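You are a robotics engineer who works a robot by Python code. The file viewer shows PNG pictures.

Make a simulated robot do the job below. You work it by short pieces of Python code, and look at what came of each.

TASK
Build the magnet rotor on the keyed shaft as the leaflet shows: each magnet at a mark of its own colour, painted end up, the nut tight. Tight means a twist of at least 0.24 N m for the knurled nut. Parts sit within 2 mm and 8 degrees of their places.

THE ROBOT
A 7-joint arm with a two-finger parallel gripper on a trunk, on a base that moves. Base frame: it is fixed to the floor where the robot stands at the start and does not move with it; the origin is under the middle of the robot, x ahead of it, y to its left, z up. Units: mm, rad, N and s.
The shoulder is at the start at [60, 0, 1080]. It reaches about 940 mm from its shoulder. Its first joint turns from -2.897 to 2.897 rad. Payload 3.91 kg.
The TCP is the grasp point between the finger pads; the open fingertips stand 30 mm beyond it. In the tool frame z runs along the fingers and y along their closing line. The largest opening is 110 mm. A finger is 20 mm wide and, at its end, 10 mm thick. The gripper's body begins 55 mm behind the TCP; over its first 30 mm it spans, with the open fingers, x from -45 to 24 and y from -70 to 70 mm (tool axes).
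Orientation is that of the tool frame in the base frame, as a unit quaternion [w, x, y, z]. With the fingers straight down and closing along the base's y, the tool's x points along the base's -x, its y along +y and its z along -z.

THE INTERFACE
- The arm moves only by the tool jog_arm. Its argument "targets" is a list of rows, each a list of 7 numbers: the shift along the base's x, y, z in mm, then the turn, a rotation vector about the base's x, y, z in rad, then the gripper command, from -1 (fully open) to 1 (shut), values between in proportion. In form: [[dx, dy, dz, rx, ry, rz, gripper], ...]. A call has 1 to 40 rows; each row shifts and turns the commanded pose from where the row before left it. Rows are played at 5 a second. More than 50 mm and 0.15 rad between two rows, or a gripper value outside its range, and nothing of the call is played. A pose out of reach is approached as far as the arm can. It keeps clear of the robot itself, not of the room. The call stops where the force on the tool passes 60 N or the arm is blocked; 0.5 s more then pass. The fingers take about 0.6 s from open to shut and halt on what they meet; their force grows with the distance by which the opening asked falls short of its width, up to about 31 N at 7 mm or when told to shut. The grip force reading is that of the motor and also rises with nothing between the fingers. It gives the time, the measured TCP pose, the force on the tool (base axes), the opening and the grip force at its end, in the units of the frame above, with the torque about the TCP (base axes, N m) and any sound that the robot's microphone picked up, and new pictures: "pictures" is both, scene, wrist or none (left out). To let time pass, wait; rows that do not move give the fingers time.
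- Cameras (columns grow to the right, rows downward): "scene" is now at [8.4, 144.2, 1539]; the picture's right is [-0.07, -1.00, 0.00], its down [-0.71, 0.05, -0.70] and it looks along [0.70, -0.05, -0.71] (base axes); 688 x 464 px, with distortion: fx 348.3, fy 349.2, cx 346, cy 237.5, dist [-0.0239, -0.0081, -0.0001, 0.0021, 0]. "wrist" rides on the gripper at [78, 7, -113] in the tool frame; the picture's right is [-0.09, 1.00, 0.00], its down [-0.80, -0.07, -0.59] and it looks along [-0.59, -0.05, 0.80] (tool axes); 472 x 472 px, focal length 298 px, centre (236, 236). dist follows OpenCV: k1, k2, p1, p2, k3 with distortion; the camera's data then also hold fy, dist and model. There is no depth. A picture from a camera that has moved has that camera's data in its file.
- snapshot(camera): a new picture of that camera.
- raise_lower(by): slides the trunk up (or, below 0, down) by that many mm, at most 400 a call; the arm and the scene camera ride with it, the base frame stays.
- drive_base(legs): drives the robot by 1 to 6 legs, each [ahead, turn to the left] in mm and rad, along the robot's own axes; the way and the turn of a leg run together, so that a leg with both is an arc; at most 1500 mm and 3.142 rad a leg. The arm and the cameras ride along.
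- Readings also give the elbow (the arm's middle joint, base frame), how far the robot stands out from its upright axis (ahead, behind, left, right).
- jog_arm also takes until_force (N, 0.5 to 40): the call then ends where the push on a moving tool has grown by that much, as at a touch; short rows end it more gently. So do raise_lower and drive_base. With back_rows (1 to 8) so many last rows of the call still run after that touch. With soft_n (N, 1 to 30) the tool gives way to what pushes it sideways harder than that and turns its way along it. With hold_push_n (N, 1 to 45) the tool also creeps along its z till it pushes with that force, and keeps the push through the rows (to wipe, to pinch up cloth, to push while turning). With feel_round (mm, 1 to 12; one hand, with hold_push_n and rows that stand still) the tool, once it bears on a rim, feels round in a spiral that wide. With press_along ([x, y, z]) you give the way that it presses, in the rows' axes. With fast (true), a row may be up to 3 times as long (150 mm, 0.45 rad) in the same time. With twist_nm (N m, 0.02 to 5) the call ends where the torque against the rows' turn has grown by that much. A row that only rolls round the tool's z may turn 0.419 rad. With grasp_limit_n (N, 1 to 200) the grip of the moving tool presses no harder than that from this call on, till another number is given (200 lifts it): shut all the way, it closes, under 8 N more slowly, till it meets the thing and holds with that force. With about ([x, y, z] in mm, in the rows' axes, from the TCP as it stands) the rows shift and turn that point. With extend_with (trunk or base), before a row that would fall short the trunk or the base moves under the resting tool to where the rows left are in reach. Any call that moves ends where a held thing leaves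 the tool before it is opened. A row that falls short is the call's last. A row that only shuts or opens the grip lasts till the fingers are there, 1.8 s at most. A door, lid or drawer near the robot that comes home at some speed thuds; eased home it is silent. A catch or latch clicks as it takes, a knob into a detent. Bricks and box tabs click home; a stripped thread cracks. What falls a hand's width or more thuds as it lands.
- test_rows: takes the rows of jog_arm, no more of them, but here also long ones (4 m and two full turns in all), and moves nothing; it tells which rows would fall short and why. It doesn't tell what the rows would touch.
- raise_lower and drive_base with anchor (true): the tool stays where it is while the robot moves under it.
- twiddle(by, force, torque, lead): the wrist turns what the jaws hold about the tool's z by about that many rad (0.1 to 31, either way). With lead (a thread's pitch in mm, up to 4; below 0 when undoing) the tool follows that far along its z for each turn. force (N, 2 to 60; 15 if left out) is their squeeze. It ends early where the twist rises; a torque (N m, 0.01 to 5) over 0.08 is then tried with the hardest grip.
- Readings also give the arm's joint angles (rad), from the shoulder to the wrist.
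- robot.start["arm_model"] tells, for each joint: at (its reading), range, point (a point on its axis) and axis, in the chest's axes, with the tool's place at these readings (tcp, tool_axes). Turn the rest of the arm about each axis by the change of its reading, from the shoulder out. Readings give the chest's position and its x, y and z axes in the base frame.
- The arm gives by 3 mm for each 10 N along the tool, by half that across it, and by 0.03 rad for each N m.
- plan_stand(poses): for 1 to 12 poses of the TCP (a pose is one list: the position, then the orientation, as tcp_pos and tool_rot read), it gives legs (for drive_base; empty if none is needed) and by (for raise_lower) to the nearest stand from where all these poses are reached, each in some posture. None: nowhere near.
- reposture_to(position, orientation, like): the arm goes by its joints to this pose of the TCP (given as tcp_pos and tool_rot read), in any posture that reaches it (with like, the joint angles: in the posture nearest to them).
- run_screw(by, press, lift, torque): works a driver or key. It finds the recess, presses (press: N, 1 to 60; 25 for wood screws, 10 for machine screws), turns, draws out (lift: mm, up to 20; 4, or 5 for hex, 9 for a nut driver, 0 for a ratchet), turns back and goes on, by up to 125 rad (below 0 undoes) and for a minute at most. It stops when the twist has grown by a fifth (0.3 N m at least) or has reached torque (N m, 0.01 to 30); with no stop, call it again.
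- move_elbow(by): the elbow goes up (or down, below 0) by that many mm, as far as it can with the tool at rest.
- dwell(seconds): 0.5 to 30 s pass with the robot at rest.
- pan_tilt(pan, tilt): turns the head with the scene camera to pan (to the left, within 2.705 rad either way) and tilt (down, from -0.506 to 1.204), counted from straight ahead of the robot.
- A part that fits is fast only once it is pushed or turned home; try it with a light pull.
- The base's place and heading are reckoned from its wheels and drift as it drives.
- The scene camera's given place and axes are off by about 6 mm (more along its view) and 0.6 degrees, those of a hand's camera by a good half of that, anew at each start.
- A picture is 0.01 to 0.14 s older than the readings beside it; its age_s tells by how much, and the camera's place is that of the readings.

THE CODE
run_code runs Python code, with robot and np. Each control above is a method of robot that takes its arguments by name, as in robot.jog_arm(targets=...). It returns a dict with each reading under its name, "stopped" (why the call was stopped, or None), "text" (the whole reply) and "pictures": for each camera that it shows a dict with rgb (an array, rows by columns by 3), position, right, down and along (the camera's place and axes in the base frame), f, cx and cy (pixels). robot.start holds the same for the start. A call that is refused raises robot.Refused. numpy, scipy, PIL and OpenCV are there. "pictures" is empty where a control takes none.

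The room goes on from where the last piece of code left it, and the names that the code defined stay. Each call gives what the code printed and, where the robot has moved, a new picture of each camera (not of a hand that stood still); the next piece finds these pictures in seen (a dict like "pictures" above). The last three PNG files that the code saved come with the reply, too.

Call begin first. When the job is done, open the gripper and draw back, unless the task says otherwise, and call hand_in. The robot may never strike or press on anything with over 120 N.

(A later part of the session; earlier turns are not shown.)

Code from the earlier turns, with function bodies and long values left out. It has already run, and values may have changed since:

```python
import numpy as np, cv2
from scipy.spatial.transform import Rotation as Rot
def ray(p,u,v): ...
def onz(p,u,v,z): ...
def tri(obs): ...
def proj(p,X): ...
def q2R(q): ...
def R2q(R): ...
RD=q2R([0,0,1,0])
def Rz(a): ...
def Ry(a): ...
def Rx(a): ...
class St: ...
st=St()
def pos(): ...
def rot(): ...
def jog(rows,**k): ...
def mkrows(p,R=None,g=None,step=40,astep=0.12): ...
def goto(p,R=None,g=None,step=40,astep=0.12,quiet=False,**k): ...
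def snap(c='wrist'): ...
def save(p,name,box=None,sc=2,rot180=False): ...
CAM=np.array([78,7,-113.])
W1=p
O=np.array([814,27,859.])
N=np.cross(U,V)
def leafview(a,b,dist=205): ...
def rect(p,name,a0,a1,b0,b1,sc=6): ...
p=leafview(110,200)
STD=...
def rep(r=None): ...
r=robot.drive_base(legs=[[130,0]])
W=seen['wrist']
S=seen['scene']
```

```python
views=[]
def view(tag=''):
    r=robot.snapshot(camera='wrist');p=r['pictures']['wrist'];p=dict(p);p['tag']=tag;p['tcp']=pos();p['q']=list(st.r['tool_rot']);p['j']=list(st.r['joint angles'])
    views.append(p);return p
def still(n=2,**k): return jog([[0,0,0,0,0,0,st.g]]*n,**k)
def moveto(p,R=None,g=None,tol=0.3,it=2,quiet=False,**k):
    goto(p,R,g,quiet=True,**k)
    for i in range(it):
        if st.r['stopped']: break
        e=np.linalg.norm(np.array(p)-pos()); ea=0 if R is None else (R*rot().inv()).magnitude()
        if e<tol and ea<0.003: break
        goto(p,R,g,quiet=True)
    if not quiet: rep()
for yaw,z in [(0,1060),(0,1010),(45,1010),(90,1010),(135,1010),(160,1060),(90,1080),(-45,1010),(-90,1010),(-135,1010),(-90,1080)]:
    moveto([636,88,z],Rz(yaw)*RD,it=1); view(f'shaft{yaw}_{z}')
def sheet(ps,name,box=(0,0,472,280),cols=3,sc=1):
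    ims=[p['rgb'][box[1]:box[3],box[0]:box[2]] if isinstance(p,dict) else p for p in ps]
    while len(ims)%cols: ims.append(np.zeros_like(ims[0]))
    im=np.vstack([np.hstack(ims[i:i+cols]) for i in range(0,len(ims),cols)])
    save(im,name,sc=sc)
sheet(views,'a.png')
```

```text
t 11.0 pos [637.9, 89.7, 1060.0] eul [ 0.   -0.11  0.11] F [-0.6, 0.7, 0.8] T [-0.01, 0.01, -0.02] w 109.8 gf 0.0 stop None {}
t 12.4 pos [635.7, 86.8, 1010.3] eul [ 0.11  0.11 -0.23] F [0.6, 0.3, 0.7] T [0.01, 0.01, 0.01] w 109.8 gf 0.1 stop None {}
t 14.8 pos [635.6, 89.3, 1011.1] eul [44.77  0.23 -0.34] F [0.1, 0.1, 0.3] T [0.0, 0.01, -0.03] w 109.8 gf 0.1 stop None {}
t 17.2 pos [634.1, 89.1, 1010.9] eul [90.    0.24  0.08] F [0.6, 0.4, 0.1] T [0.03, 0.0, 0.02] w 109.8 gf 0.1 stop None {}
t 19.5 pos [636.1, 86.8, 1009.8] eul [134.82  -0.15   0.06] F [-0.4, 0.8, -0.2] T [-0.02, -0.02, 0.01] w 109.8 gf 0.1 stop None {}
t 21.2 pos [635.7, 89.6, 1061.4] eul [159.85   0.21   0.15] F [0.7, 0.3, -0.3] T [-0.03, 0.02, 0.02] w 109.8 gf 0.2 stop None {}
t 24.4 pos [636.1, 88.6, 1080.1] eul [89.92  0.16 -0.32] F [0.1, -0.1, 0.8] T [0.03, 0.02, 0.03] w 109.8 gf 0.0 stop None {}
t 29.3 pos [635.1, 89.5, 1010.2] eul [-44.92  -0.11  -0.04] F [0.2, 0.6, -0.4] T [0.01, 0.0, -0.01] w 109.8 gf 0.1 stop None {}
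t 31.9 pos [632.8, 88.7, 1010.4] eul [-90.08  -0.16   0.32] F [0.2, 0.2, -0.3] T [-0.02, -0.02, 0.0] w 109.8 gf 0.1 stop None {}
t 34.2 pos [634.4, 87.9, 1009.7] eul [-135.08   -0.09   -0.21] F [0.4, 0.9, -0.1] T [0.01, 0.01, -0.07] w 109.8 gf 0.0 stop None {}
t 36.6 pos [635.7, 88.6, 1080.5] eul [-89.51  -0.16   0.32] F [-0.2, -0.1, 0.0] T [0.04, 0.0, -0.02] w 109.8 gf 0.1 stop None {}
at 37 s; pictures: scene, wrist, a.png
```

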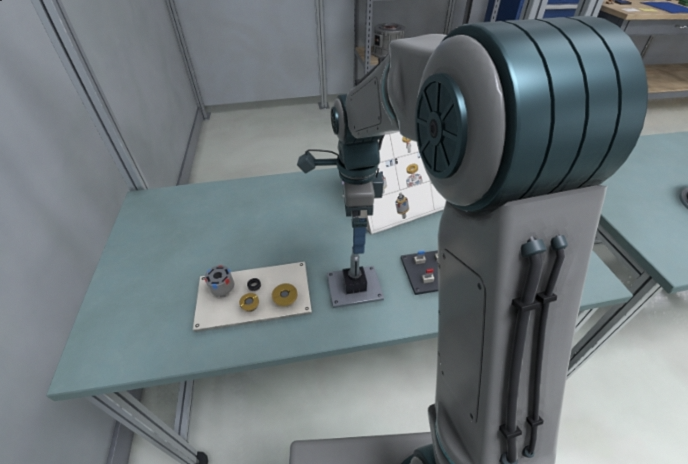

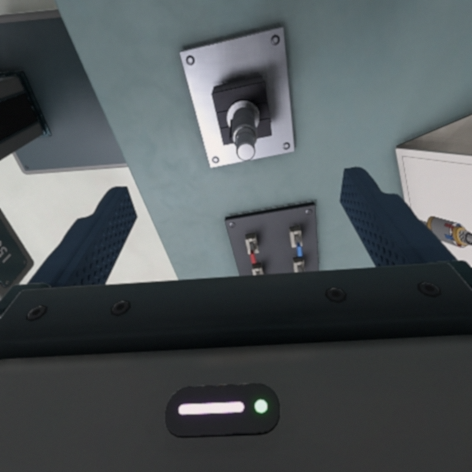

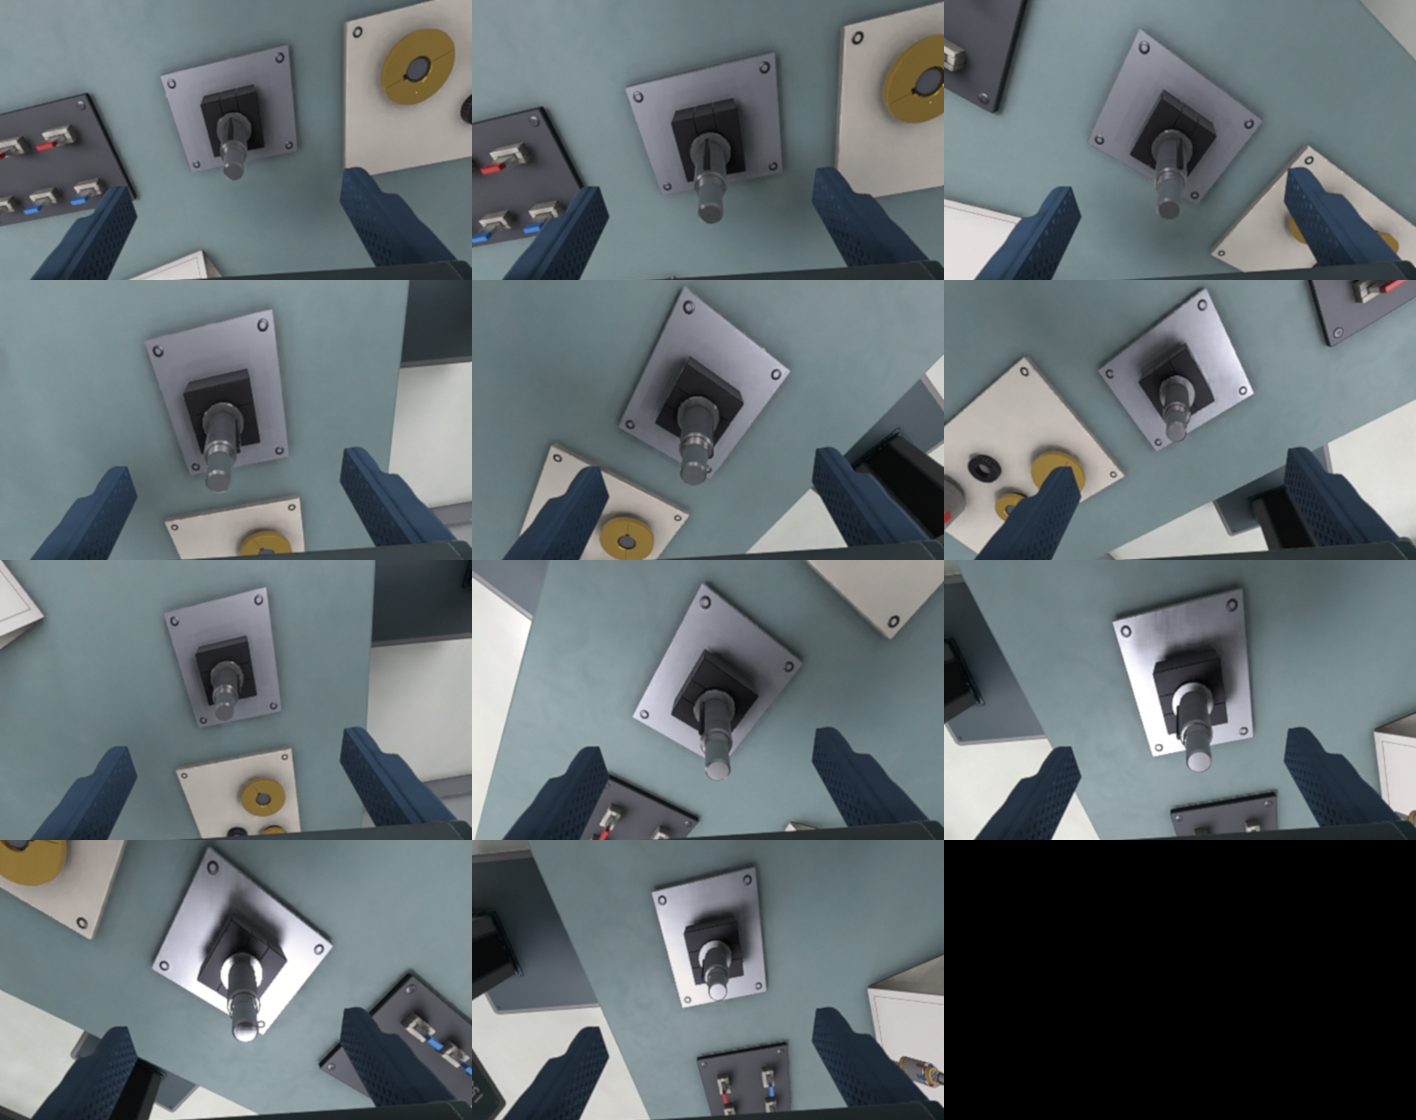

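```python
def camR(p): 
    M=np.stack([p['right'],p['down'],p['along']],1); return Rot.from_matrix(M)
for p in views:
    Rt=q2R(p['q']);print(p['tag'],Rt.inv().apply(p['position']-p['tcp']),np.degrees((Rt.inv()*camR(p)).as_rotvec()))
moveto([636,88,1080],RD,it=0)
for i in range(3): still(2);rep()
for d in [[1,0,0],[1,0,0],[1,0,0],[-1,0,0],[-1,0,0],[-1,0,0],[0,1,0],[0,1,0],[0,-1,0],[0,-1,0],[0,0,1],[0,0,-1],[.3,0,0],[.3,0,0],[.3,0,0]]:
    a=pos();jog([d+[0,0,0,-1]]);print(d,pos()-a,pos(),st.r['time'])
```

```text
shaft0_1060 [  77.97    6.73 -113.54] [-27.62 -30.15  91.47]
shaft0_1010 [  78.11    7.31 -112.47] [-27.47 -30.24  91.61]
shaft45_1010 [  79.25    6.67 -113.15] [-27.81 -30.24  91.44]
shaft90_1010 [  79.44    7.58 -112.88] [-27.53 -30.14  91.4 ]
shaft135_1010 [  76.45    8.3  -114.94] [-27.53 -30.18  91.52]
shaft160_1060 [  79.78    7.26 -113.35] [-27.61 -30.32  91.4 ]
shaft90_1080 [  78.65    7.41 -112.34] [-27.39 -30.12  91.52]
shaft-45_1010 [  77.71    6.7  -112.84] [-27.62 -30.    91.47]
shaft-90_1010 [  77.64    6.11 -112.25] [-27.69 -30.08  91.53]
shaft-135_1010 [  78.11    8.16 -113.39] [-27.58 -30.13  91.47]
shaft-90_1080 [  77.18    5.97 -111.25] [-27.45 -30.21  91.44]
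t 39.7 pos [635.7, 88.3, 1079.5] eul [-0.34 -0.23 -0.46] F [0.1, 0.4, -0.1] T [0.0, -0.01, 0.01] w 109.8 gf 0.0 stop None {}
t 40.2 pos [635.7, 88.2, 1079.7] eul [-0.46 -0.34 -0.46] F [-0.3, -1.1, -0.7] T [0.0, 0.0, -0.01] w 109.8 gf 0.1 stop None {'mean force': [0.14, 0.16, 0.25]}
t 40.7 pos [635.7, 88.2, 1079.6] eul [-0.46 -0.34 -0.46] F [0.1, 0.7, 0.0] T [0.0, 0.0, 0.0] w 109.8 gf 0.0 stop None {'mean force': [0.08, 0.12, 0.02]}
t 41.2 pos [635.7, 88.2, 1079.6] eul [-0.46 -0.34 -0.46] F [0.0, -0.4, -0.4] T [-0.03, -0.01, 0.03] w 109.8 gf 0.0 stop None {'mean force': [-0.38, 0.03, 0.2]}
[1, 0, 0] [ 1.9 -1.5 -1.2] [ 637.6   86.7 1078.4] 41.8
[1, 0, 0] [-1.   1.9 -1. ] [ 636.6   88.6 1077.4] 42.3
[1, 0, 0] [ 2.5 -1.4  1.7] [ 639.1   87.2 1079.1] 42.7
[-1, 0, 0] [-1.5  0.2 -0.4] [ 637.6   87.4 1078.7] 43.1
[-1, 0, 0] [-0.1 -0.5  0.6] [ 637.5   86.9 1079.3] 43.6
[-1, 0, 0] [-0.9 -0.6  0.6] [ 636.6   86.3 1079.9] 44.2
[0, 1, 0] [-1.2  2.  -0.6] [ 635.4   88.3 1079.3] 44.7
[0, 1, 0] [0.8 2.1 0.6] [ 636.2   90.4 1079.9] 45.1
[0, -1, 0] [-0.2 -2.1 -0.1] [ 636.    88.3 1079.8] 45.5
[0, -1, 0] [ 0.   0.1 -1.1] [ 636.    88.4 1078.7] 46.0
[0, 0, 1] [-1.3 -0.7  2.1] [ 634.7   87.7 1080.8] 46.3
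[0, 0, -1] [ 0.1 -0.2  0.4] [ 634.8   87.5 1081.2] 46.8
[0.3, 0, 0] [0.  0.1 0. ] [ 634.8   87.6 1081.2] 47.1
[0.3, 0, 0] [ 0.  -0.1  0. ] [ 634.8   87.5 1081.2] 47.4
[0.3, 0, 0] [0. 0. 0.] [ 634.8   87.5 1081.2] 47.7
at 48 s; pictures: scene, wrist
```

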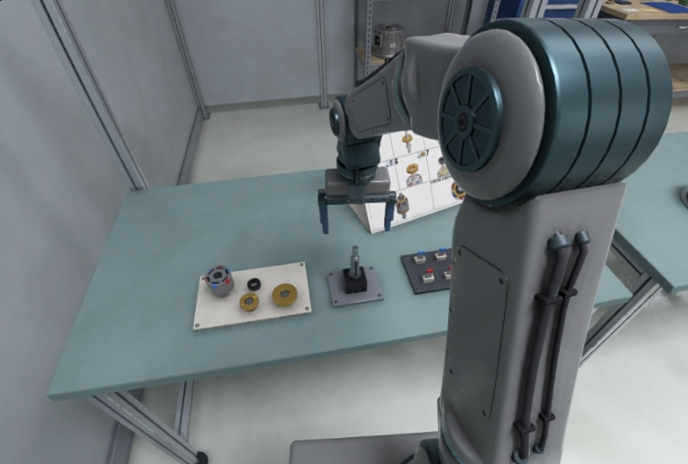

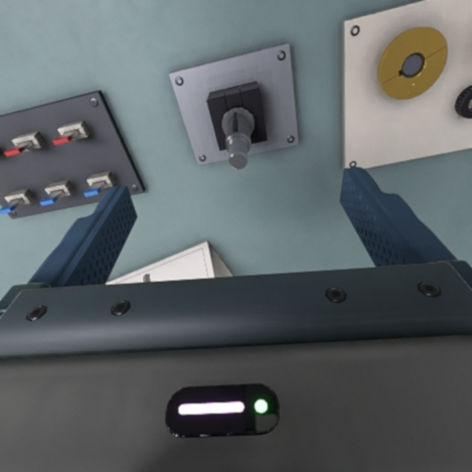

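```python
AM=robot.start['arm_model']
def fk(r):
    q=np.array(r['joint angles'])-np.array(AM['at'])
    R=Rot.identity();t=np.zeros(3)
    for i in range(7):
        a=np.array(AM['axis'][i]);a/=np.linalg.norm(a);c=np.array(AM['point'][i])
        Ri=Rot.from_rotvec(a*q[i]);ti=c-Ri.apply(c)
        t=t+R.apply(ti);R=R*Ri
    return R.apply(AM['tcp'])+t, R*Rot.from_matrix(np.array(AM['tool_axes']).T)
def gray(p): return cv2.cvtColor(p['rgb'],cv2.COLOR_RGB2GRAY).astype(np.float32)
def shift(p0,p1,box):
    a=gray(p0)[box[1]:box[3],box[0]:box[2]];b=gray(p1)[box[1]:box[3],box[0]:box[2]]
    Wm=np.eye(2,3,dtype=np.float32)
    cc,Wm=cv2.findTransformECC(a,b,Wm,cv2.MOTION_TRANSLATION,(3,100,1e-6),None,3)
    return Wm[:,2]
p0=snap();f0=fk(st.r)[0];t0=pos();c=np.zeros(3)
for d in [[0,.3,0],[0,.3,0],[0,.3,0],[0,.3,0],[0,1,0],[0,1,0],[0,-1,0],[0,-1,0],[0,-1.2,0],[1,0,0],[1,0,0],[-1,0,0],[-1,0,0],[0,20,0],[0,-20,0],[20,0,0],[-20,0,0],[0,0,20],[0,0,-20]]:
    jog([d+[0,0,0,-1]]+[[0]*6+[-1]]);c+=d;p=snap()
    sh=shift(p0,p,(160,30,310,180)) if np.linalg.norm(c)<5 else None
    print(c,'tcp',pos()-t0,'cam',p['position']-p0['position'],'fk',fk(st.r)[0]-f0,'chest',st.r['chest position'],'img',sh)
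```

```text
[0.  0.3 0. ] tcp [ 0.9  0.1 -2.7] cam [0.2 2.1 0.1] fk [-0.09  0.98 -1.52] chest [130.6, 0.1, 1079.1] img [-1.3   0.15]
[0.  0.6 0. ] tcp [ 1.   0.7 -3.3] cam [ 1.7  2.6 -1.1] fk [ 0.92  1.12 -2.04] chest [130.6, -0.0, 1079.1] img [-1.48 -0.87]
[0.  0.9 0. ] tcp [ 1.   0.6 -3.3] cam [ 1.6  2.5 -1.1] fk [ 0.92  1.12 -2.04] chest [130.5, -0.0, 1079.1] img [-1.34 -0.86]
[0.  1.2 0. ] tcp [ 2.4  1.1 -1.9] cam [1.4 1.8 0. ] fk [ 0.88  1.08 -0.83] chest [130.5, -0.0, 1079.1] img [-1.44 -1.12]
[0.  2.2 0. ] tcp [ 1.7  2.1 -2. ] cam [1.2 3.5 1.2] fk [ 1.31  2.52 -1.07] chest [130.6, 0.1, 1079.1] img [-2.74 -1.15]
[0.  3.2 0. ] tcp [ 2.7  3.6 -1.6] cam [0.7 3.9 0.2] fk [ 1.22  3.08 -1.07] chest [130.6, 0.1, 1079.1] img [-3.87 -1.12]
[0.  2.2 0. ] tcp [ 1.7  3.6 -1.4] cam [ 0.9  3.4 -1.2] fk [ 1.31  2.52 -1.07] chest [130.6, -0.0, 1079.1] img [-2.99 -1.21]
[0.  1.2 0. ] tcp [ 0.4  1.2 -2.6] cam [ 0.5  2.1 -0.6] fk [ 0.22  1.   -1.78] chest [130.4, -0.1, 1079.1] img [-1.59 -0.05]
[0. 0. 0.] tcp [ 2.1  0.9 -3.3] cam [ 2.9  0.3 -1.6] fk [ 1.45  0.29 -1.73] chest [130.5, -0.0, 1079.1] img [-0.48 -1.35]
[1. 0. 0.] tcp [ 2.3  0.2 -2.5] cam [2.9 0.6 0.6] fk [ 2.63 -0.42 -0.95] chest [130.7, -0.0, 1079.1] img [-0.47 -2.58]
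[2. 0. 0.] tcp [ 3.5 -0.3 -3. ] cam [ 3.8  0.9 -1.3] fk [ 3.68 -0.24 -1.79] chest [130.6, -0.0, 1079.1] img [-0.6  -3.52]
[1. 0. 0.] tcp [ 2.6 -0.3 -1.4] cam [ 1.3 -0.1  0.9] fk [ 1.31 -1.12 -0.87] chest [130.4, -0.1, 1079.1] img [ 0.44 -1.81]
[0. 0. 0.] tcp [ 1.9 -0.6 -1.4] cam [ 1.2 -0.1  0.4] fk [ 0.96 -1.18 -0.3 ] chest [130.5, -0.0, 1079.1] img [ 0.6  -0.78]
[ 0. 20.  0.] tcp [ 2.1 20.8 -1. ] cam [ 0. 20.  1.] fk [ 1.17 19.74  0.44] chest [130.6, 0.2, 1079.1] img None
[0. 0. 0.] tcp [ 0.   0.9 -2.9] cam [-0.7 -0.1  0.3] fk [ 0.21 -0.6  -1.57] chest [130.5, 0.4, 1079.1] img [-0.29 -0.17]
[20.  0.  0.] tcp [22.2  0.1 -2.3] cam [23.2  0.9 -1.2] fk [22.19  0.68 -1.44] chest [130.8, -0.1, 1079.3] img None
[0. 0. 0.] tcp [ 3.   0.4 -2. ] cam [ 2.9  2.6 -0.8] fk [ 2.42  0.13 -1.36] chest [130.3, -0.0, 1079.4] img [-1.01 -2.12]
[ 0.  0. 20.] tcp [ 2.6  1.1 18.3] cam [ 2.1  2.3 20.6] fk [ 1.7   0.42 19.16] chest [130.9, -0.0, 1079.3] img None
[0. 0. 0.] tcp [ 2.2 -0.9 -3.1] cam [ 2.1  0.6 -1.6] fk [ 1.44 -0.58 -2.37] chest [130.4, -0.0, 1079.4] img [ 0.38 -1.21]
at 59 s; pictures: scene, wrist
```

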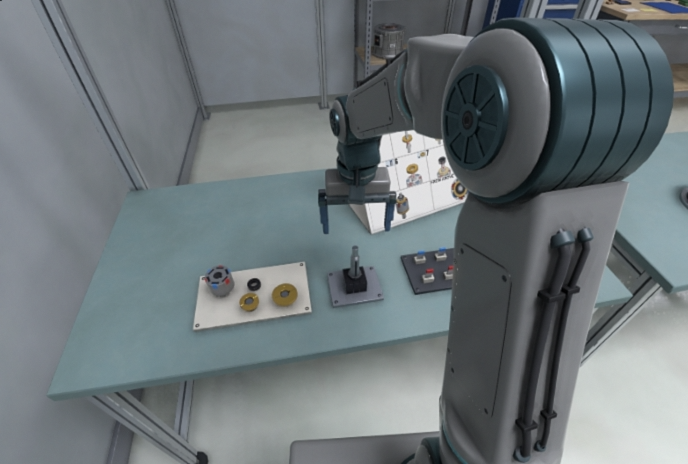

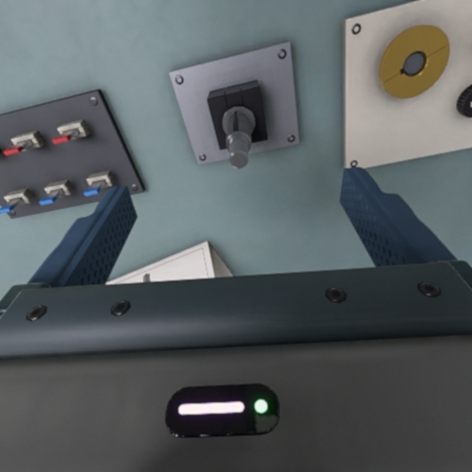

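```python
LOG=[]
def logr(r):
    if 'joint angles' in r: LOG.append({k:r[k] for k in ('joint angles','tcp_pos','tool_rot','chest position','chest axes','time','force')})
def jog(rows,**k):
    r=robot.jog_arm(targets=[[float(x) for x in w] for w in rows],**k); st.r=r; st.g=float(rows[-1][6]); logr(r); return r
print([k for k in robot.snapshot(camera='wrist')])
f0=fk(st.r)[0];c=np.zeros(3)
def tst(rows,**k):
    global c
    jog([d+[0,0,0,-1] for d in rows],**k);c+=np.sum(rows,0)
    f,R=fk(st.r);print(c,'err',f-f0-c,np.degrees((R*RD.inv()).as_rotvec()),st.r['joint angles'],st.r['time'])
for i in range(6): tst([[0,0,-1],[0,0,0],[0,0,0]])
print()
for i in range(5): tst([[0,0,-.2]]*5+[[0,0,0]]*2)
print()
for i in range(5): tst([[0,0,-1]]*2,until_force=3)
print()
for i in range(5): tst([[0,0,.05],[0,0,0],[0,0,0]])
```

```text
['stopped', 'text', 'taken', 'pictures']
[ 0.  0. -1.] err [-1.19  0.76  1.06] [-0.37 -0.23 -0.28] [0.012, 0.271, 0.251, 1.866, -0.087, 1.012, 0.281] 59.7
[ 0.  0. -2.] err [-1.31  0.8   0.99] [-0.35 -0.23 -0.38] [0.012, 0.272, 0.251, 1.868, -0.087, 1.009, 0.283] 60.4
[ 0.  0. -3.] err [-0.34  0.27  1.08] [-0.39 -0.36 -0.37] [0.012, 0.274, 0.25, 1.868, -0.089, 1.005, 0.283] 61.1
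[ 0.  0. -4.] err [-0.74  0.15  2.08] [-0.42 -0.25 -0.37] [0.012, 0.274, 0.25, 1.868, -0.089, 1.007, 0.283] 61.8
[ 0.  0. -5.] err [-0.12  0.37  1.88] [-0.36 -0.36 -0.43] [0.012, 0.276, 0.25, 1.869, -0.089, 1.002, 0.284] 62.5
[ 0.  0. -6.] err [-0.62  1.25  1.36] [-0.35 -0.24 -0.3 ] [0.01, 0.278, 0.25, 1.871, -0.089, 1.0, 0.284] 63.2

[ 0.  0. -7.] err [0.04 1.09 1.04] [-0.39 -0.26 -0.24] [0.01, 0.281, 0.25, 1.871, -0.091, 0.997, 0.284] 64.7
[ 0.  0. -8.] err [-0.94  1.01  1.35] [-0.4  -0.32 -0.33] [0.01, 0.279, 0.25, 1.876, -0.091, 0.993, 0.286] 66.2
[ 0.  0. -9.] err [0.03 1.69 0.76] [-0.34 -0.25 -0.28] [0.009, 0.284, 0.25, 1.874, -0.091, 0.991, 0.286] 67.9
[  0.   0. -10.] err [-0.57  1.12  2.47] [-0.36 -0.31 -0.22] [0.01, 0.281, 0.25, 1.876, -0.091, 0.991, 0.284] 69.3
[  0.   0. -11.] err [-0.07  0.09  1.46] [-0.43 -0.33 -0.37] [0.01, 0.284, 0.248, 1.878, -0.093, 0.986, 0.286] 70.8

[  0.   0. -13.] err [-0.19  0.19  1.64] [-0.39 -0.33 -0.35] [0.01, 0.286, 0.248, 1.881, -0.093, 0.981, 0.286] 71.7
[  0.   0. -15.] err [-0.99  0.27  0.58] [-0.34 -0.32 -0.32] [0.01, 0.288, 0.248, 1.888, -0.093, 0.972, 0.286] 72.6
[  0.   0. -17.] err [-0.67  0.66  1.7 ] [-0.35 -0.33 -0.23] [0.009, 0.29, 0.248, 1.888, -0.094, 0.97, 0.286] 73.3
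[  0.   0. -19.] err [ 0.46 -0.29  1.74] [-0.41 -0.29 -0.39] [0.009, 0.295, 0.246, 1.887, -0.096, 0.967, 0.288] 74.2
[  0.   0. -21.] err [-0.62  0.57  1.3 ] [-0.39 -0.17 -0.37] [0.007, 0.297, 0.246, 1.892, -0.096, 0.962, 0.29] 74.9

[  0.     0.   -20.95] err [-0.22  0.69  1.25] [-0.36 -0.28 -0.37] [0.007, 0.297, 0.246, 1.892, -0.096, 0.96, 0.29] 75.6
[  0.    0.  -20.9] err [0.8  0.82 1.1 ] [-0.34 -0.22 -0.39] [0.007, 0.3, 0.246, 1.888, -0.096, 0.962, 0.29] 76.3
[  0.     0.   -20.85] err [1.63 0.73 0.17] [-0.37 -0.35 -0.32] [0.007, 0.302, 0.246, 1.888, -0.098, 0.958, 0.29] 77.0
[  0.    0.  -20.8] err [0.89 0.5  1.01] [-0.43 -0.25 -0.32] [0.007, 0.3, 0.246, 1.888, -0.098, 0.962, 0.29] 77.7
[  0.     0.   -20.75] err [ 0.3  -0.19  1.67] [-0.37 -0.28 -0.38] [0.009, 0.297, 0.246, 1.89, -0.096, 0.962, 0.288] 78.4
at 78 s; pictures: scene, wrist
```

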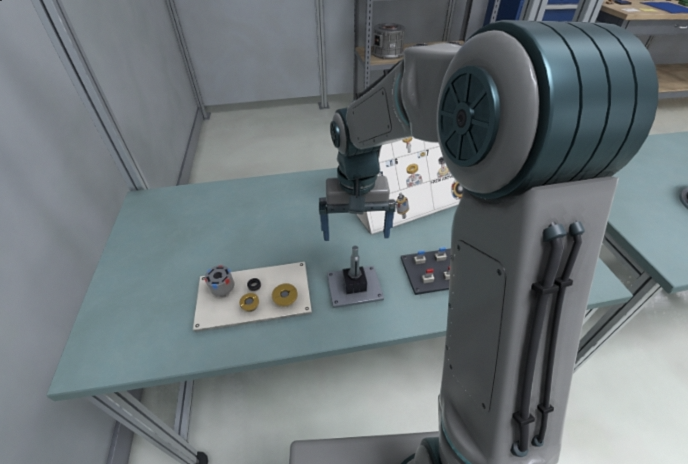

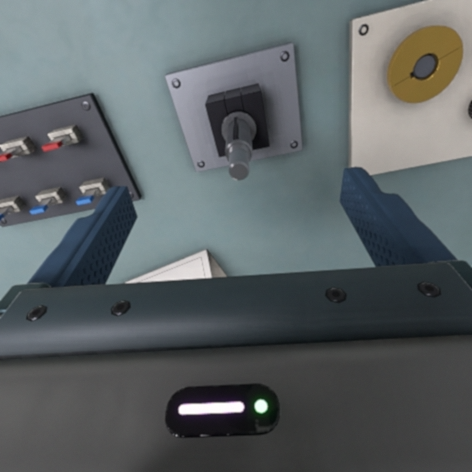

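```python
def top(p,c,z,half,sc=8,half_y=None):
    # top view: up = +x, left = +y
    hy=half_y or half
    xs=c[0]+half-(np.arange(int(2*half*sc))+.5)/sc; ys=c[1]+hy-(np.arange(int(2*hy*sc))+.5)/sc
    X,Y=np.meshgrid(xs,ys,indexing='ij')
    uv=proj(p,np.stack([X.ravel(),Y.ravel(),np.full(X.size,z)],1)).reshape(X.shape+(2,)).astype(np.float32)
    return cv2.remap(p['rgb'],uv[...,0],uv[...,1],cv2.INTER_CUBIC)
print(tri([(views[1],293,67),(views[3],280,170)]))
sheet([top(p,(636,88),866,70,sc=2.5) for p in views],'a.png',cols=4)
sheet([cv2.resize(p['rgb'][90:240,170:290],None,fx=3,fy=3,interpolation=cv2.INTER_CUBIC) for p in [views[i] for i in (1,2,3,4,7,8,9,0)]],'b.png',cols=4)
```

```text
(array([593.94, 135.18, 849.87]), [0.32, 0.32])
at 78 s; pictures: a.png, b.png
```

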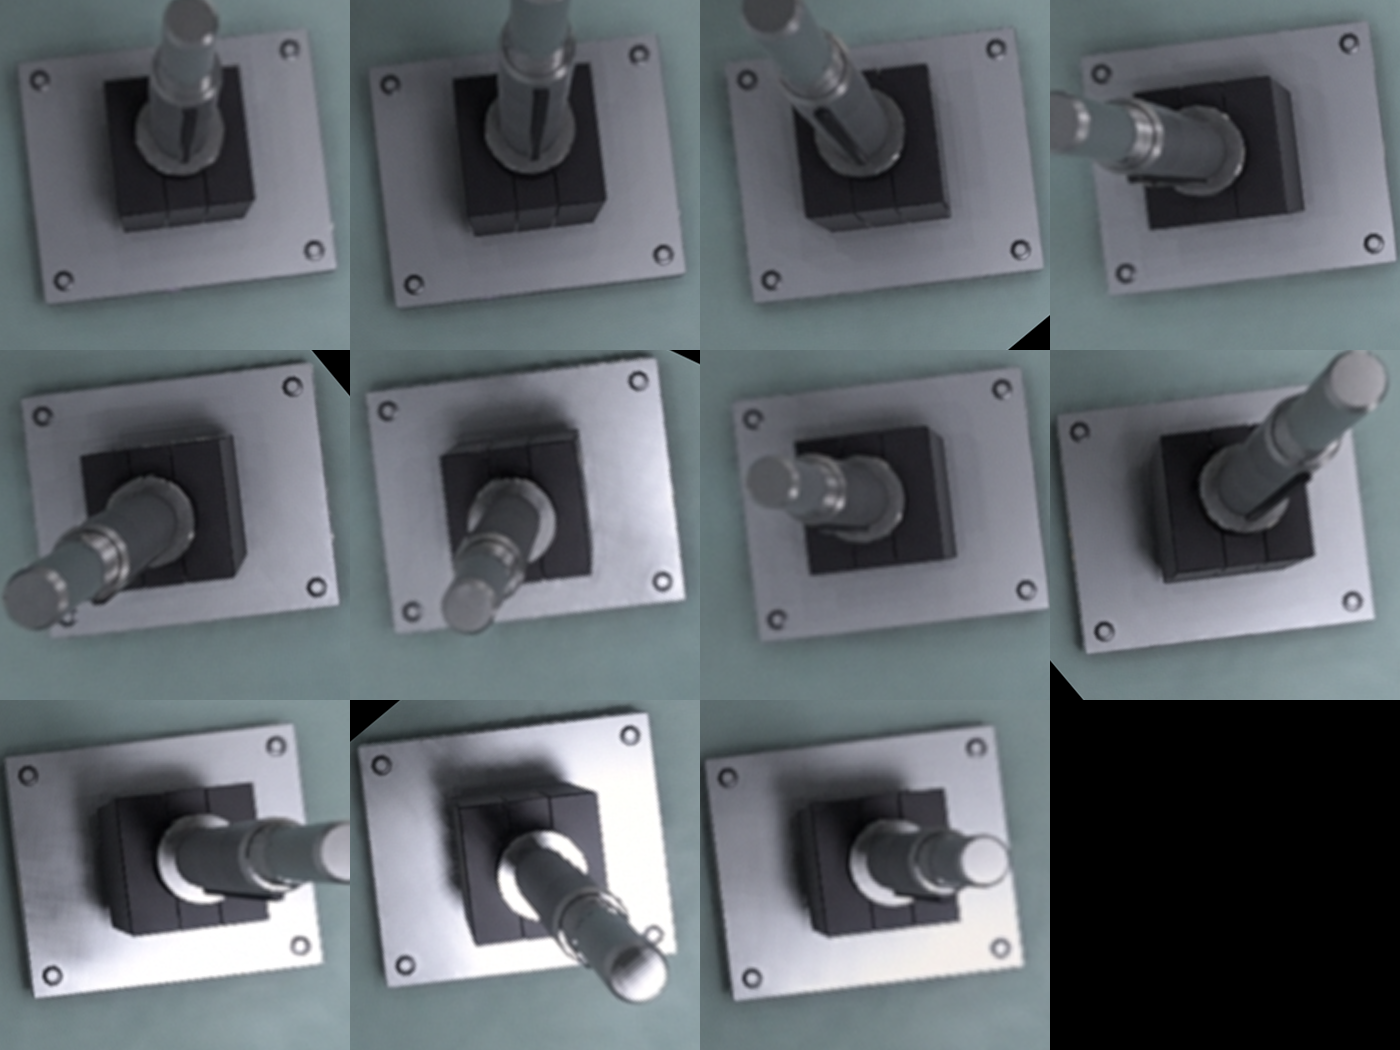

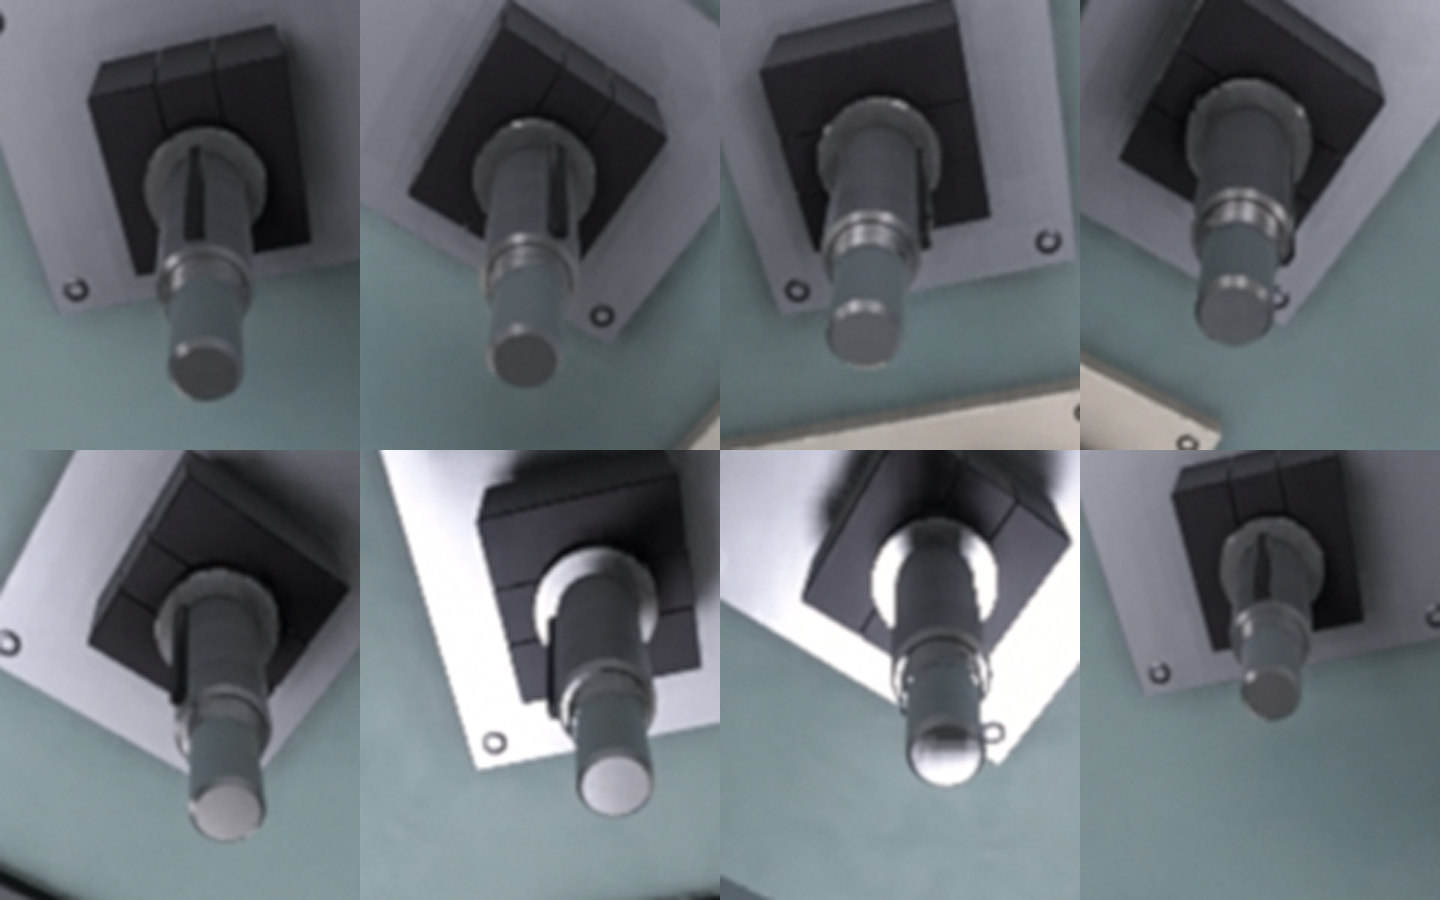

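```python
from scipy.optimize import least_squares
from scipy import ndimage as ndi
def ringfind(p,c,z,r=3.3,search=2.0,sc=10):
    half=r+search+3
    im=cv2.cvtColor(top(p,c,z,half,sc),cv2.COLOR_RGB2GRAY).astype(np.float32)
    n=int((r+2.5)*sc);yy,xx=np.mgrid[-n:n+1,-n:n+1]/sc;rr=np.hypot(xx,yy)
    T=-np.exp(-((rr-r)/0.8)**2).astype(np.float32)
    m=cv2.matchTemplate(im,T,cv2.TM_CCOEFF_NORMED)
    i,j=np.unravel_index(m.argmax(),m.shape)
    return np.array([c[0]+half-(i+n+.5)/sc,c[1]+half-(j+n+.5)/sc,z]),m.max()
g={0:[(40,80),(290,49),(63,280),(314,250)],1:[(40,85),(289,54),(64,284),(313,254)],2:[(46,80),(296,49),(71,280),(320,250)],3:[(51,73),(299,43),(75,273),(323,243)],4:[(42,66),(292,37),None,(316,237)],5:[(38,61),(288,31),(62,261),(312,231)],6:[(53,69),(302,39),(77,269),(326,240)],7:[(29,82),None,(54,281),(302,251)],8:[(28,76),(276,47),(52,275),(300,246)],9:[(31,65),(280,36),(55,265),None],10:[(27,78),(276,48),(52,278),(301,248)]}
OBS=[]
for i,l in g.items():
    for k,a in enumerate(l):
        if a is None: continue
        X,q=ringfind(views[i],(706-a[1]/2.5,158-a[0]/2.5),866,r=3.0)
        OBS.append((i,k,proj(views[i],X)[0]))
for i,(u,v) in {1:(206,372),2:(166,361),3:(145,339),4:(154,316),7:(227,362),8:(255,335),9:(226,303),0:(190,247)}.items():
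    OBS.append((i,4,np.array([170+(u+.5)/3-.5,90+(v+.5)/3-.5])))
def corr(p,he,dv=None):
    # he: shift (camera axes) + rotation (camera axes)
    Rc=camR(p);P=p['position']+Rc.apply(he[:3]);Rn=Rc*Rot.from_rotvec(he[3:6])
    if dv is not None: P=P+dv[:3];Rn=Rot.from_rotvec(dv[3:])*Rn
    M=Rn.as_matrix();q=dict(p);q.update(position=P,right=M[:,0],down=M[:,1],along=M[:,2])
    if len(he)>6:q['f']=p['f']*(1+he[6])
    return q
def BA(OBS,X0,fixf=True):
    ids=sorted({o[0] for o in OBS});nX=len(X0)
    def res(x):
        he=x[:7];X=x[7:7+3*nX].reshape(-1,3);dv=x[7+3*nX:].reshape(-1,6)
        cams={i:corr(views[i],he,dv[n]) for n,i in enumerate(ids)}
        r=[(proj(cams[i],X[k])[0]-uv)/0.25 for i,k,uv in OBS]
        return np.concatenate(r+[he[:3]/3.5,he[3:6]/0.007,[he[6]/(1e-5 if fixf else 0.01)],(dv[:,:3]/0.6).ravel(),(dv[:,3:]/0.0015).ravel()])
    x0=np.concatenate([np.zeros(7),np.ravel(X0),np.zeros(6*len(ids))])
    s=least_squares(res,x0,loss='soft_l1',x_scale='jac')
    C=np.linalg.inv(s.jac.T@s.jac);sd=np.sqrt(np.diag(C))
    print('he',s.x[:3],np.degrees(s.x[3:6]),s.x[6],'sd',sd[:3],np.degrees(sd[3:6]),sd[6],'rms px',np.sqrt(np.mean(s.fun[:2*len(OBS)]**2))*.25)
    return s.x[:7],s.x[7:7+3*nX].reshape(-1,3),dict(zip(ids,s.x[7+3*nX:].reshape(-1,6))),sd[7:7+3*nX].reshape(-1,3)
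X0=[(676,142,866),(688,42,866),(596,132,866),(608,32,866),(640,88,990)]
HE,X,DV,sd=BA(OBS,X0);print(X,sd);print(np.array([np.r_[v[:3],np.degrees(v[3:])] for v in DV.values()]))
print(np.linalg.norm(X[0]-X[1]),np.linalg.norm(X[0]-X[2]),X[:4].mean(0))
```

```text
he [ 0.09  0.21 -0.14] [-0.56  0.16  0.13] 9.578092060176871e-09 sd [0.65 2.28 2.9 ] [0.18 0.26 0.35] 9.99998030814287e-06 rms px 0.08013225811068253
[[677.53 143.66 861.84]
 [689.7   42.15 862.27]
 [595.83 133.81 862.  ]
 [608.08  32.25 861.97]
 [642.67  87.97 990.79]] [[0.68 0.73 4.58]
 [0.73 0.69 4.56]
 [0.61 0.63 4.58]
 [0.58 0.68 4.57]
 [0.29 0.28 3.83]]
[[-1.54  0.14 -0.84 -0.06  0.02 -0.01]
 [ 0.31  0.11 -0.03 -0.06  0.02  0.03]
 [ 0.15 -0.11 -0.23  0.01  0.03 -0.01]
 [ 0.37  0.15  0.19  0.07 -0.04 -0.05]
 [ 0.56 -0.59 -0.94  0.01 -0.02  0.  ]
 [-0.27 -0.41 -0.44 -0.06  0.02  0.  ]
 [-0.39  0.55  0.27  0.08  0.04  0.03]
 [-0.11 -0.91  0.49 -0.01  0.03 -0.02]
 [ 0.22 -0.09  0.21  0.01  0.01  0.02]
 [-0.96  0.63  0.21 -0.02 -0.04 -0.  ]
 [ 0.56  0.26  0.5   0.01 -0.06  0.01]]
102.23236499236984 82.29718105456851 [642.78  87.97 862.02]
at 78 s; pictures: none, as the robot has not moved
```

```python
def view(tag=''):
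    r=robot.snapshot(camera='wrist');p=r['pictures']['wrist'];p=dict(p);p['tag']=tag;p['tcp']=pos();p['q']=list(st.r['tool_rot']);p['j']=list(st.r['joint angles']);p['chest']=list(st.r['chest position']);p['chestax']=st.r['chest axes'];p['w']=st.r['gripper_width']
    views.append(p);return p
n0=len(views)
C0=np.array([642.7,88,862])
vd=np.array([-0.33,-0.03,0.94]);vd/=np.linalg.norm(vd)
plan=[]
for R,dist in [(Ry(-25)*RD,330),(Ry(20)*RD,310),(Ry(40)*RD,340),(Rx(30)*RD,360),(Rx(-30)*RD,360),(Rz(90)*Ry(-25)*RD,330),(Rz(90)*Ry(35)*RD,330),(Rz(-90)*Ry(35)*RD,330),(Rz(-90)*Ry(-25)*RD,330),(RD,450)]:
    cp=C0-R.apply(vd)*dist;tp=cp-R.apply(CAM)
    tips=[tp+R.apply([0,y,30]) for y in(-65,65)]
    print(tp,[round(t[2]) for t in tips],[round((t-O)@N) for t in tips])
    plan.append((tp,R))
```

```text
[ 530.59   90.93 1028.44] [1001, 1001] [290, 252]
[ 680.89   90.33 1038.98] [1011, 1011] [196, 158]
[ 749.7    91.23 1043.3 ] [1020, 1020] [154, 116]
[ 601.51  -21.94 1060.09] [1002, 1067] [271, 274]
[ 601.51  204.58 1056.26] [1063, 998] [247, 179]
[ 639.77  -24.11 1028.44] [1001, 1001] [175, 277]
[ 639.77  176.09 1042.31] [1018, 1018] [134, 236]
[ 645.63   -0.09 1042.31] [1018, 1018] [273, 171]
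[ 645.63  200.11 1028.44] [1001, 1001] [214, 112]
[ 571.71   94.54 1173.4 ] [1143, 1143] [345, 307]
at 78 s; pictures: none, as the robot has not moved
```

```python
def via(p,R,zs=1110):
    a=pos()
    if a[2]<zs: goto([a[0],a[1],zs],quiet=True)
    r=goto([p[0],p[1],max(zs,p[2])],R,quiet=True)
    if r['stopped'] or any('reach' in k for k in r): rep(); raise RuntimeError('short')
    r=goto(p,R,quiet=True)
    if r['stopped'] or any('reach' in k for k in r): rep(); raise RuntimeError('short')
    still(1)
for tp,R in plan:
    via(tp+[0,0,20],R);view('cal')
sheet(views[n0:],'a.png')
```

```text
t 87.4 pos [732.6, 88.2, 1109.8] eul [-0.09 34.91 -0.09] F [0.2, -1.0, 0.2] T [-0.04, -0.01, 0.0] w 109.8 gf 0.1 stop None {'out of reach, approached as far as the arm can': 'row 3 (row 3: joint 6 at its end (1 is at the shoulder); short by 18.0 mm and 0.087 rad)'}
Traceback (most recent call last):
  File "code18", line 11, in <module>
    via(tp+[0,0,20],R);view('cal')
    ~~~^^^^^^^^^^^^^^^
  File "code18", line 6, in via
    if r['stopped'] or any('reach' in k for k in r): rep(); raise RuntimeError('short')
                                                            ^^^^^^^^^^^^^^^^^^^^^^^^^^^
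RuntimeError: short
at 87 s; pictures: scene, wrist
```

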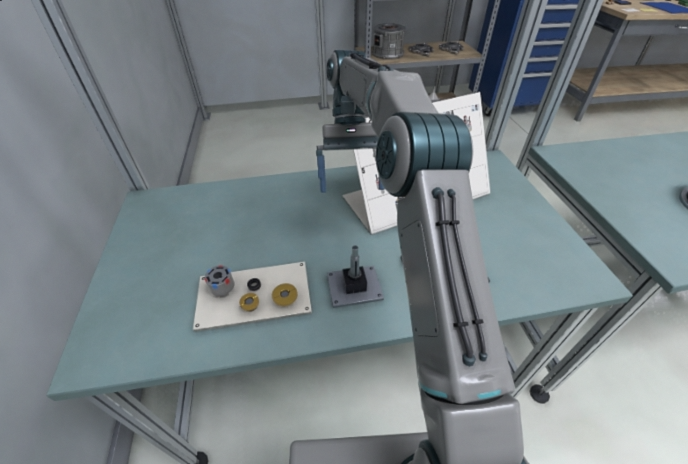

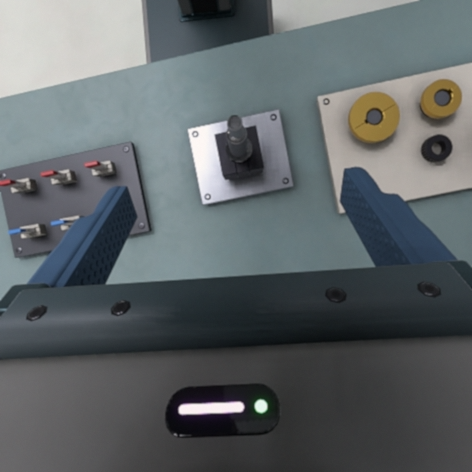

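```python
still(2);view('cal')
for tp,R in plan[3:]:
    goto([640,88,1120],RD if abs((R*RD.inv()).as_euler('zyx',degrees=True)[0])<45 else Rz((R*RD.inv()).as_euler('ZYX',degrees=True)[0])*RD,quiet=True)
    t=robot.test_rows(targets=[[float(x) for x in r] for r in mkrows(tp+[0,0,20],R)])['text']
    if 'every row' not in t: print('skip',t);continue
    via(tp+[0,0,20],R);view('cal')
sheet(views[n0:],'a.png')
```

```text
at 123 s; pictures: scene, wrist, a.png
```

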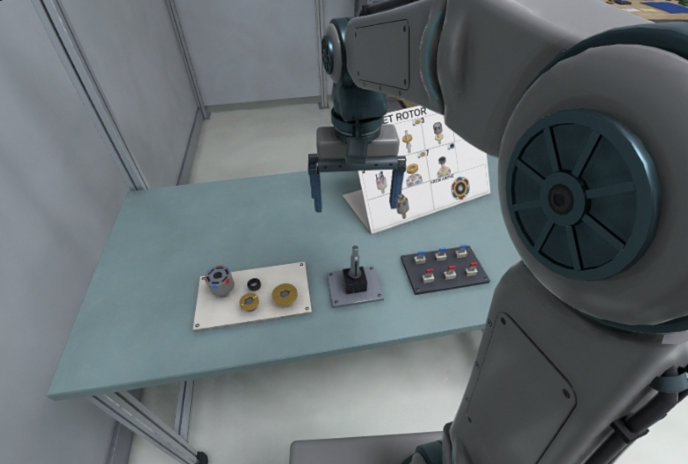

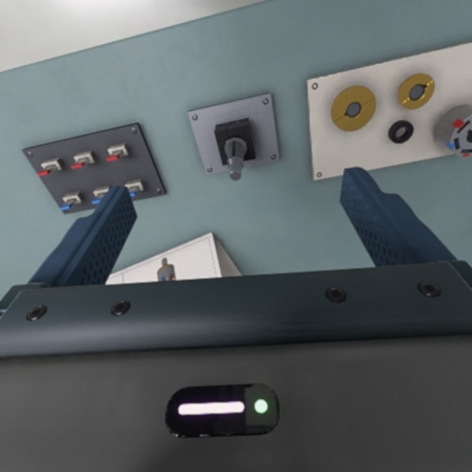

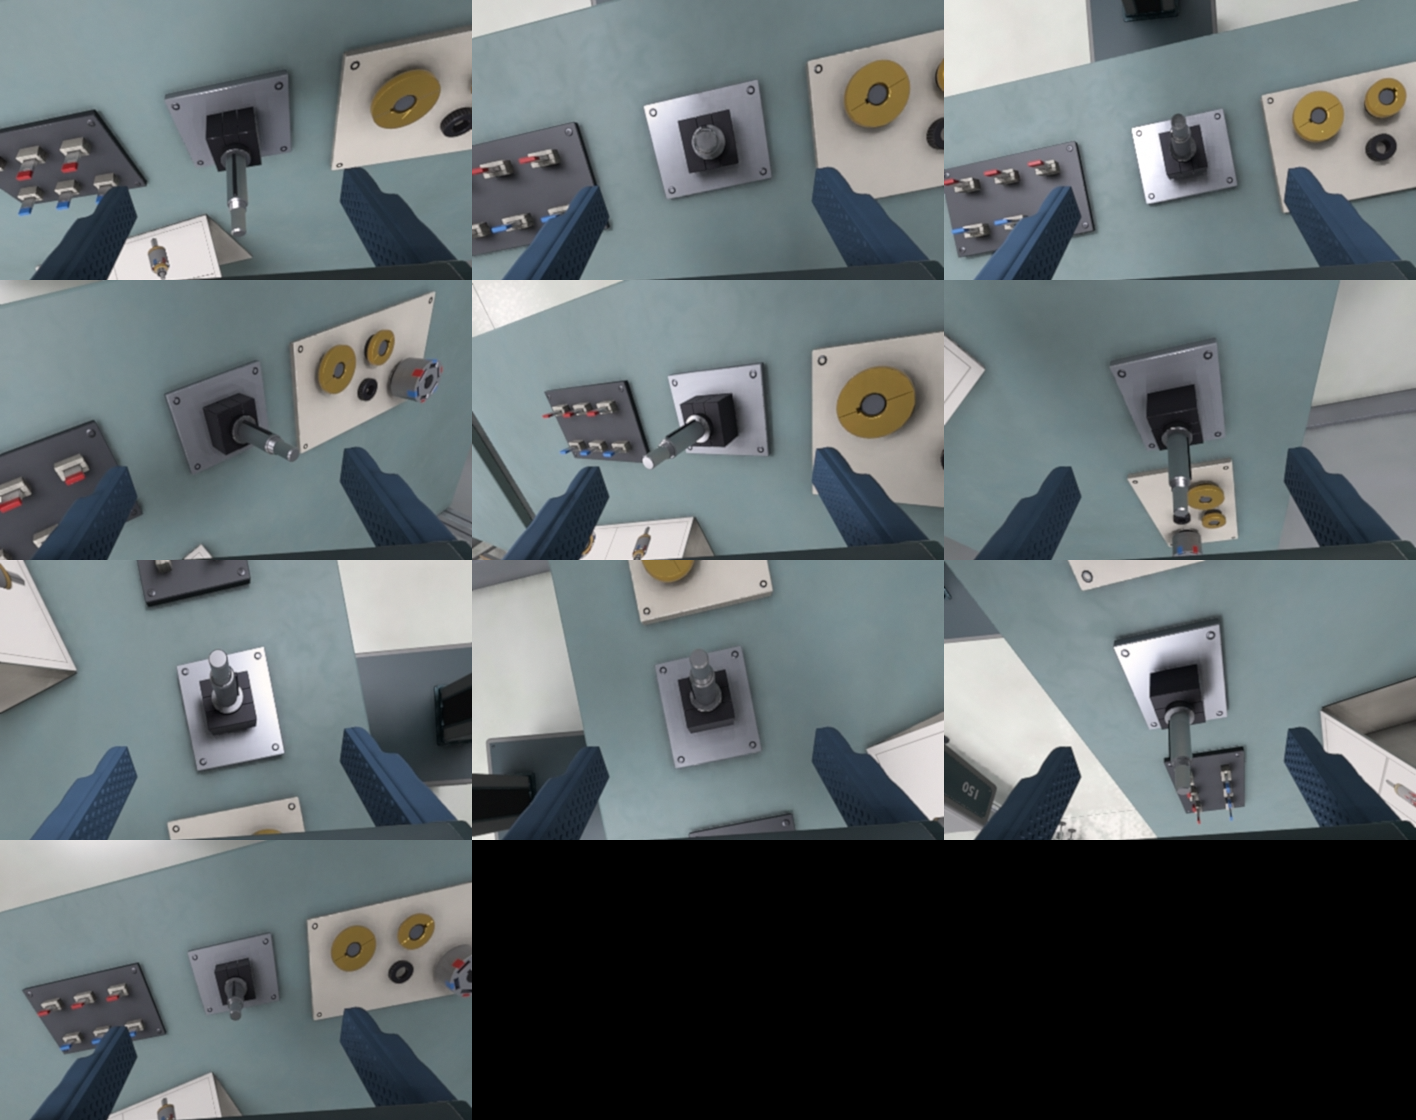

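```python
OBS2=list(OBS)
for i in range(n0,len(views)):
    pc=corr(views[i],HE);qs=[]
    for k in range(4):
        Y,q=ringfind(pc,X[k],X[k][2],r=3.0,search=4);qs.append((np.round(Y-X[k],1)[:2].tolist(),round(float(q),2)))
        if q>0.45: OBS2.append((i,k,proj(pc,Y)[0]))
    print(i,qs)
HE,X,DV,sd=BA(OBS2,X,fixf=False);print(X,sd)
HE,X,DV,sd=BA(OBS2,X);print(X,sd);print(np.array([np.r_[v[:3],np.degrees(v[3:])] for v in DV.values()]))
print(np.linalg.norm(X[0]-X[1]),np.linalg.norm(X[0]-X[2]),X[:4].mean(0))
```

```text
11 [([1.0, 0.2], 0.84), ([0.6, 0.4], 0.8), ([0.5, 0.2], 0.9), ([1.0, 0.4], 0.82)]
12 [([1.1, 0.4], 0.81), ([1.2, 0.4], 0.79), ([1.2, 0.2], 0.87), ([1.2, 0.4], 0.9)]
13 [([0.0, -0.7], 0.85), ([0.1, -0.5], 0.85), ([0.5, -0.7], 0.86), ([0.2, -0.4], 0.89)]
14 [([-1.5, 4.4], 0.25), ([-0.0, -1.0], 0.86), ([0.0, -0.8], 0.87), ([-0.0, -0.8], 0.86)]
15 [([-0.8, 1.3], 0.82), ([-1.1, 2.0], 0.26), ([-0.5, 1.6], 0.83), ([-0.5, 2.0], 0.83)]
16 [([1.1, 1.1], 0.8), ([1.0, -0.0], 0.89), ([1.0, 0.8], 0.81), ([1.0, 0.4], 0.88)]
17 [([0.4, 1.6], 0.78), ([0.2, 1.6], 0.83), ([0.0, 1.2], 0.88), ([0.1, 1.4], 0.87)]
18 [([1.0, 0.4], 0.83), ([1.2, 0.0], 0.86), ([0.9, 0.2], 0.84), ([0.9, 0.0], 0.84)]
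19 [([0.9, 1.2], 0.82), ([0.8, 1.5], 0.76), ([1.0, 1.4], 0.87), ([0.9, 1.4], 0.72)]
20 [([0.1, 0.4], 0.76), ([0.2, 0.5], 0.71), ([0.0, 0.6], 0.78), ([0.1, 0.5], 0.75)]
he [0.02 0.17 0.42] [-0.47  0.17  0.11] 0.0009173834148669555 sd [0.47 0.85 1.38] [0.12 0.15 0.2 ] 0.0035617037854657114 rms px 0.08064275957377487
[[677.78 143.88 860.87]
 [690.06  42.27 860.99]
 [596.01 134.   860.9 ]
 [608.32  32.36 860.96]
 [642.88  88.11 990.2 ]] [[0.4  0.43 0.67]
 [0.43 0.42 0.68]
 [0.37 0.38 0.67]
 [0.36 0.4  0.67]
 [0.24 0.23 1.04]]
he [0.02 0.17 0.4 ] [-0.49  0.17  0.11] 7.256284102354731e-09 sd [0.47 0.85 1.38] [0.11 0.15 0.2 ] 9.99996937689871e-06 rms px 0.08083130853873276
[[677.82 143.93 860.86]
 [690.1   42.24 860.97]
 [595.98 134.04 860.89]
 [608.3   32.31 860.95]
 [642.89  88.11 990.25]] [[0.38 0.39 0.67]
 [0.4  0.39 0.67]
 [0.34 0.35 0.67]
 [0.35 0.35 0.67]
 [0.24 0.23 1.02]]
[[-1.35  0.26 -0.84 -0.04  0.01 -0.  ]
 [ 0.44  0.25 -0.06 -0.04  0.01  0.04]
 [ 0.24 -0.03 -0.25  0.03  0.02 -0.02]
 [ 0.51  0.17  0.19  0.08 -0.05 -0.06]
 [ 0.8  -0.58 -0.91  0.01 -0.03  0.  ]
 [-0.1  -0.36 -0.35 -0.05  0.    0.01]
 [-0.28  0.62  0.33  0.1   0.03  0.02]
 [ 0.03 -0.67  0.5  -0.01  0.02 -0.02]
 [ 0.46  0.07  0.17  0.03 -0.    0.02]
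 [-0.7   0.77  0.16 -0.01 -0.05  0.01]
 [ 0.77  0.36  0.55  0.02 -0.08  0.01]
 [-0.67 -0.05 -0.03  0.01  0.04 -0.02]
 [-0.36 -0.08  0.05 -0.01  0.04 -0.01]
 [ 0.45  0.36  0.24  0.05 -0.04 -0.  ]
 [ 0.13  0.23  0.    0.02 -0.02  0.02]
 [ 0.24 -0.15  0.5  -0.05 -0.04  0.01]
 [-0.5  -0.08 -0.33 -0.06  0.03  0.04]
 [ 0.01 -0.38 -0.14 -0.04 -0.01 -0.02]
 [-0.4  -0.22 -0.52 -0.05  0.05 -0.  ]
 [-0.35 -0.27  0.15 -0.03  0.04 -0.  ]
 [ 0.09 -0.13  0.04 -0.02 -0.02 -0.01]]
102.4323946207823 82.43097826318926 [643.05  88.13 860.92]
at 123 s; pictures: none, as the robot has not moved
```

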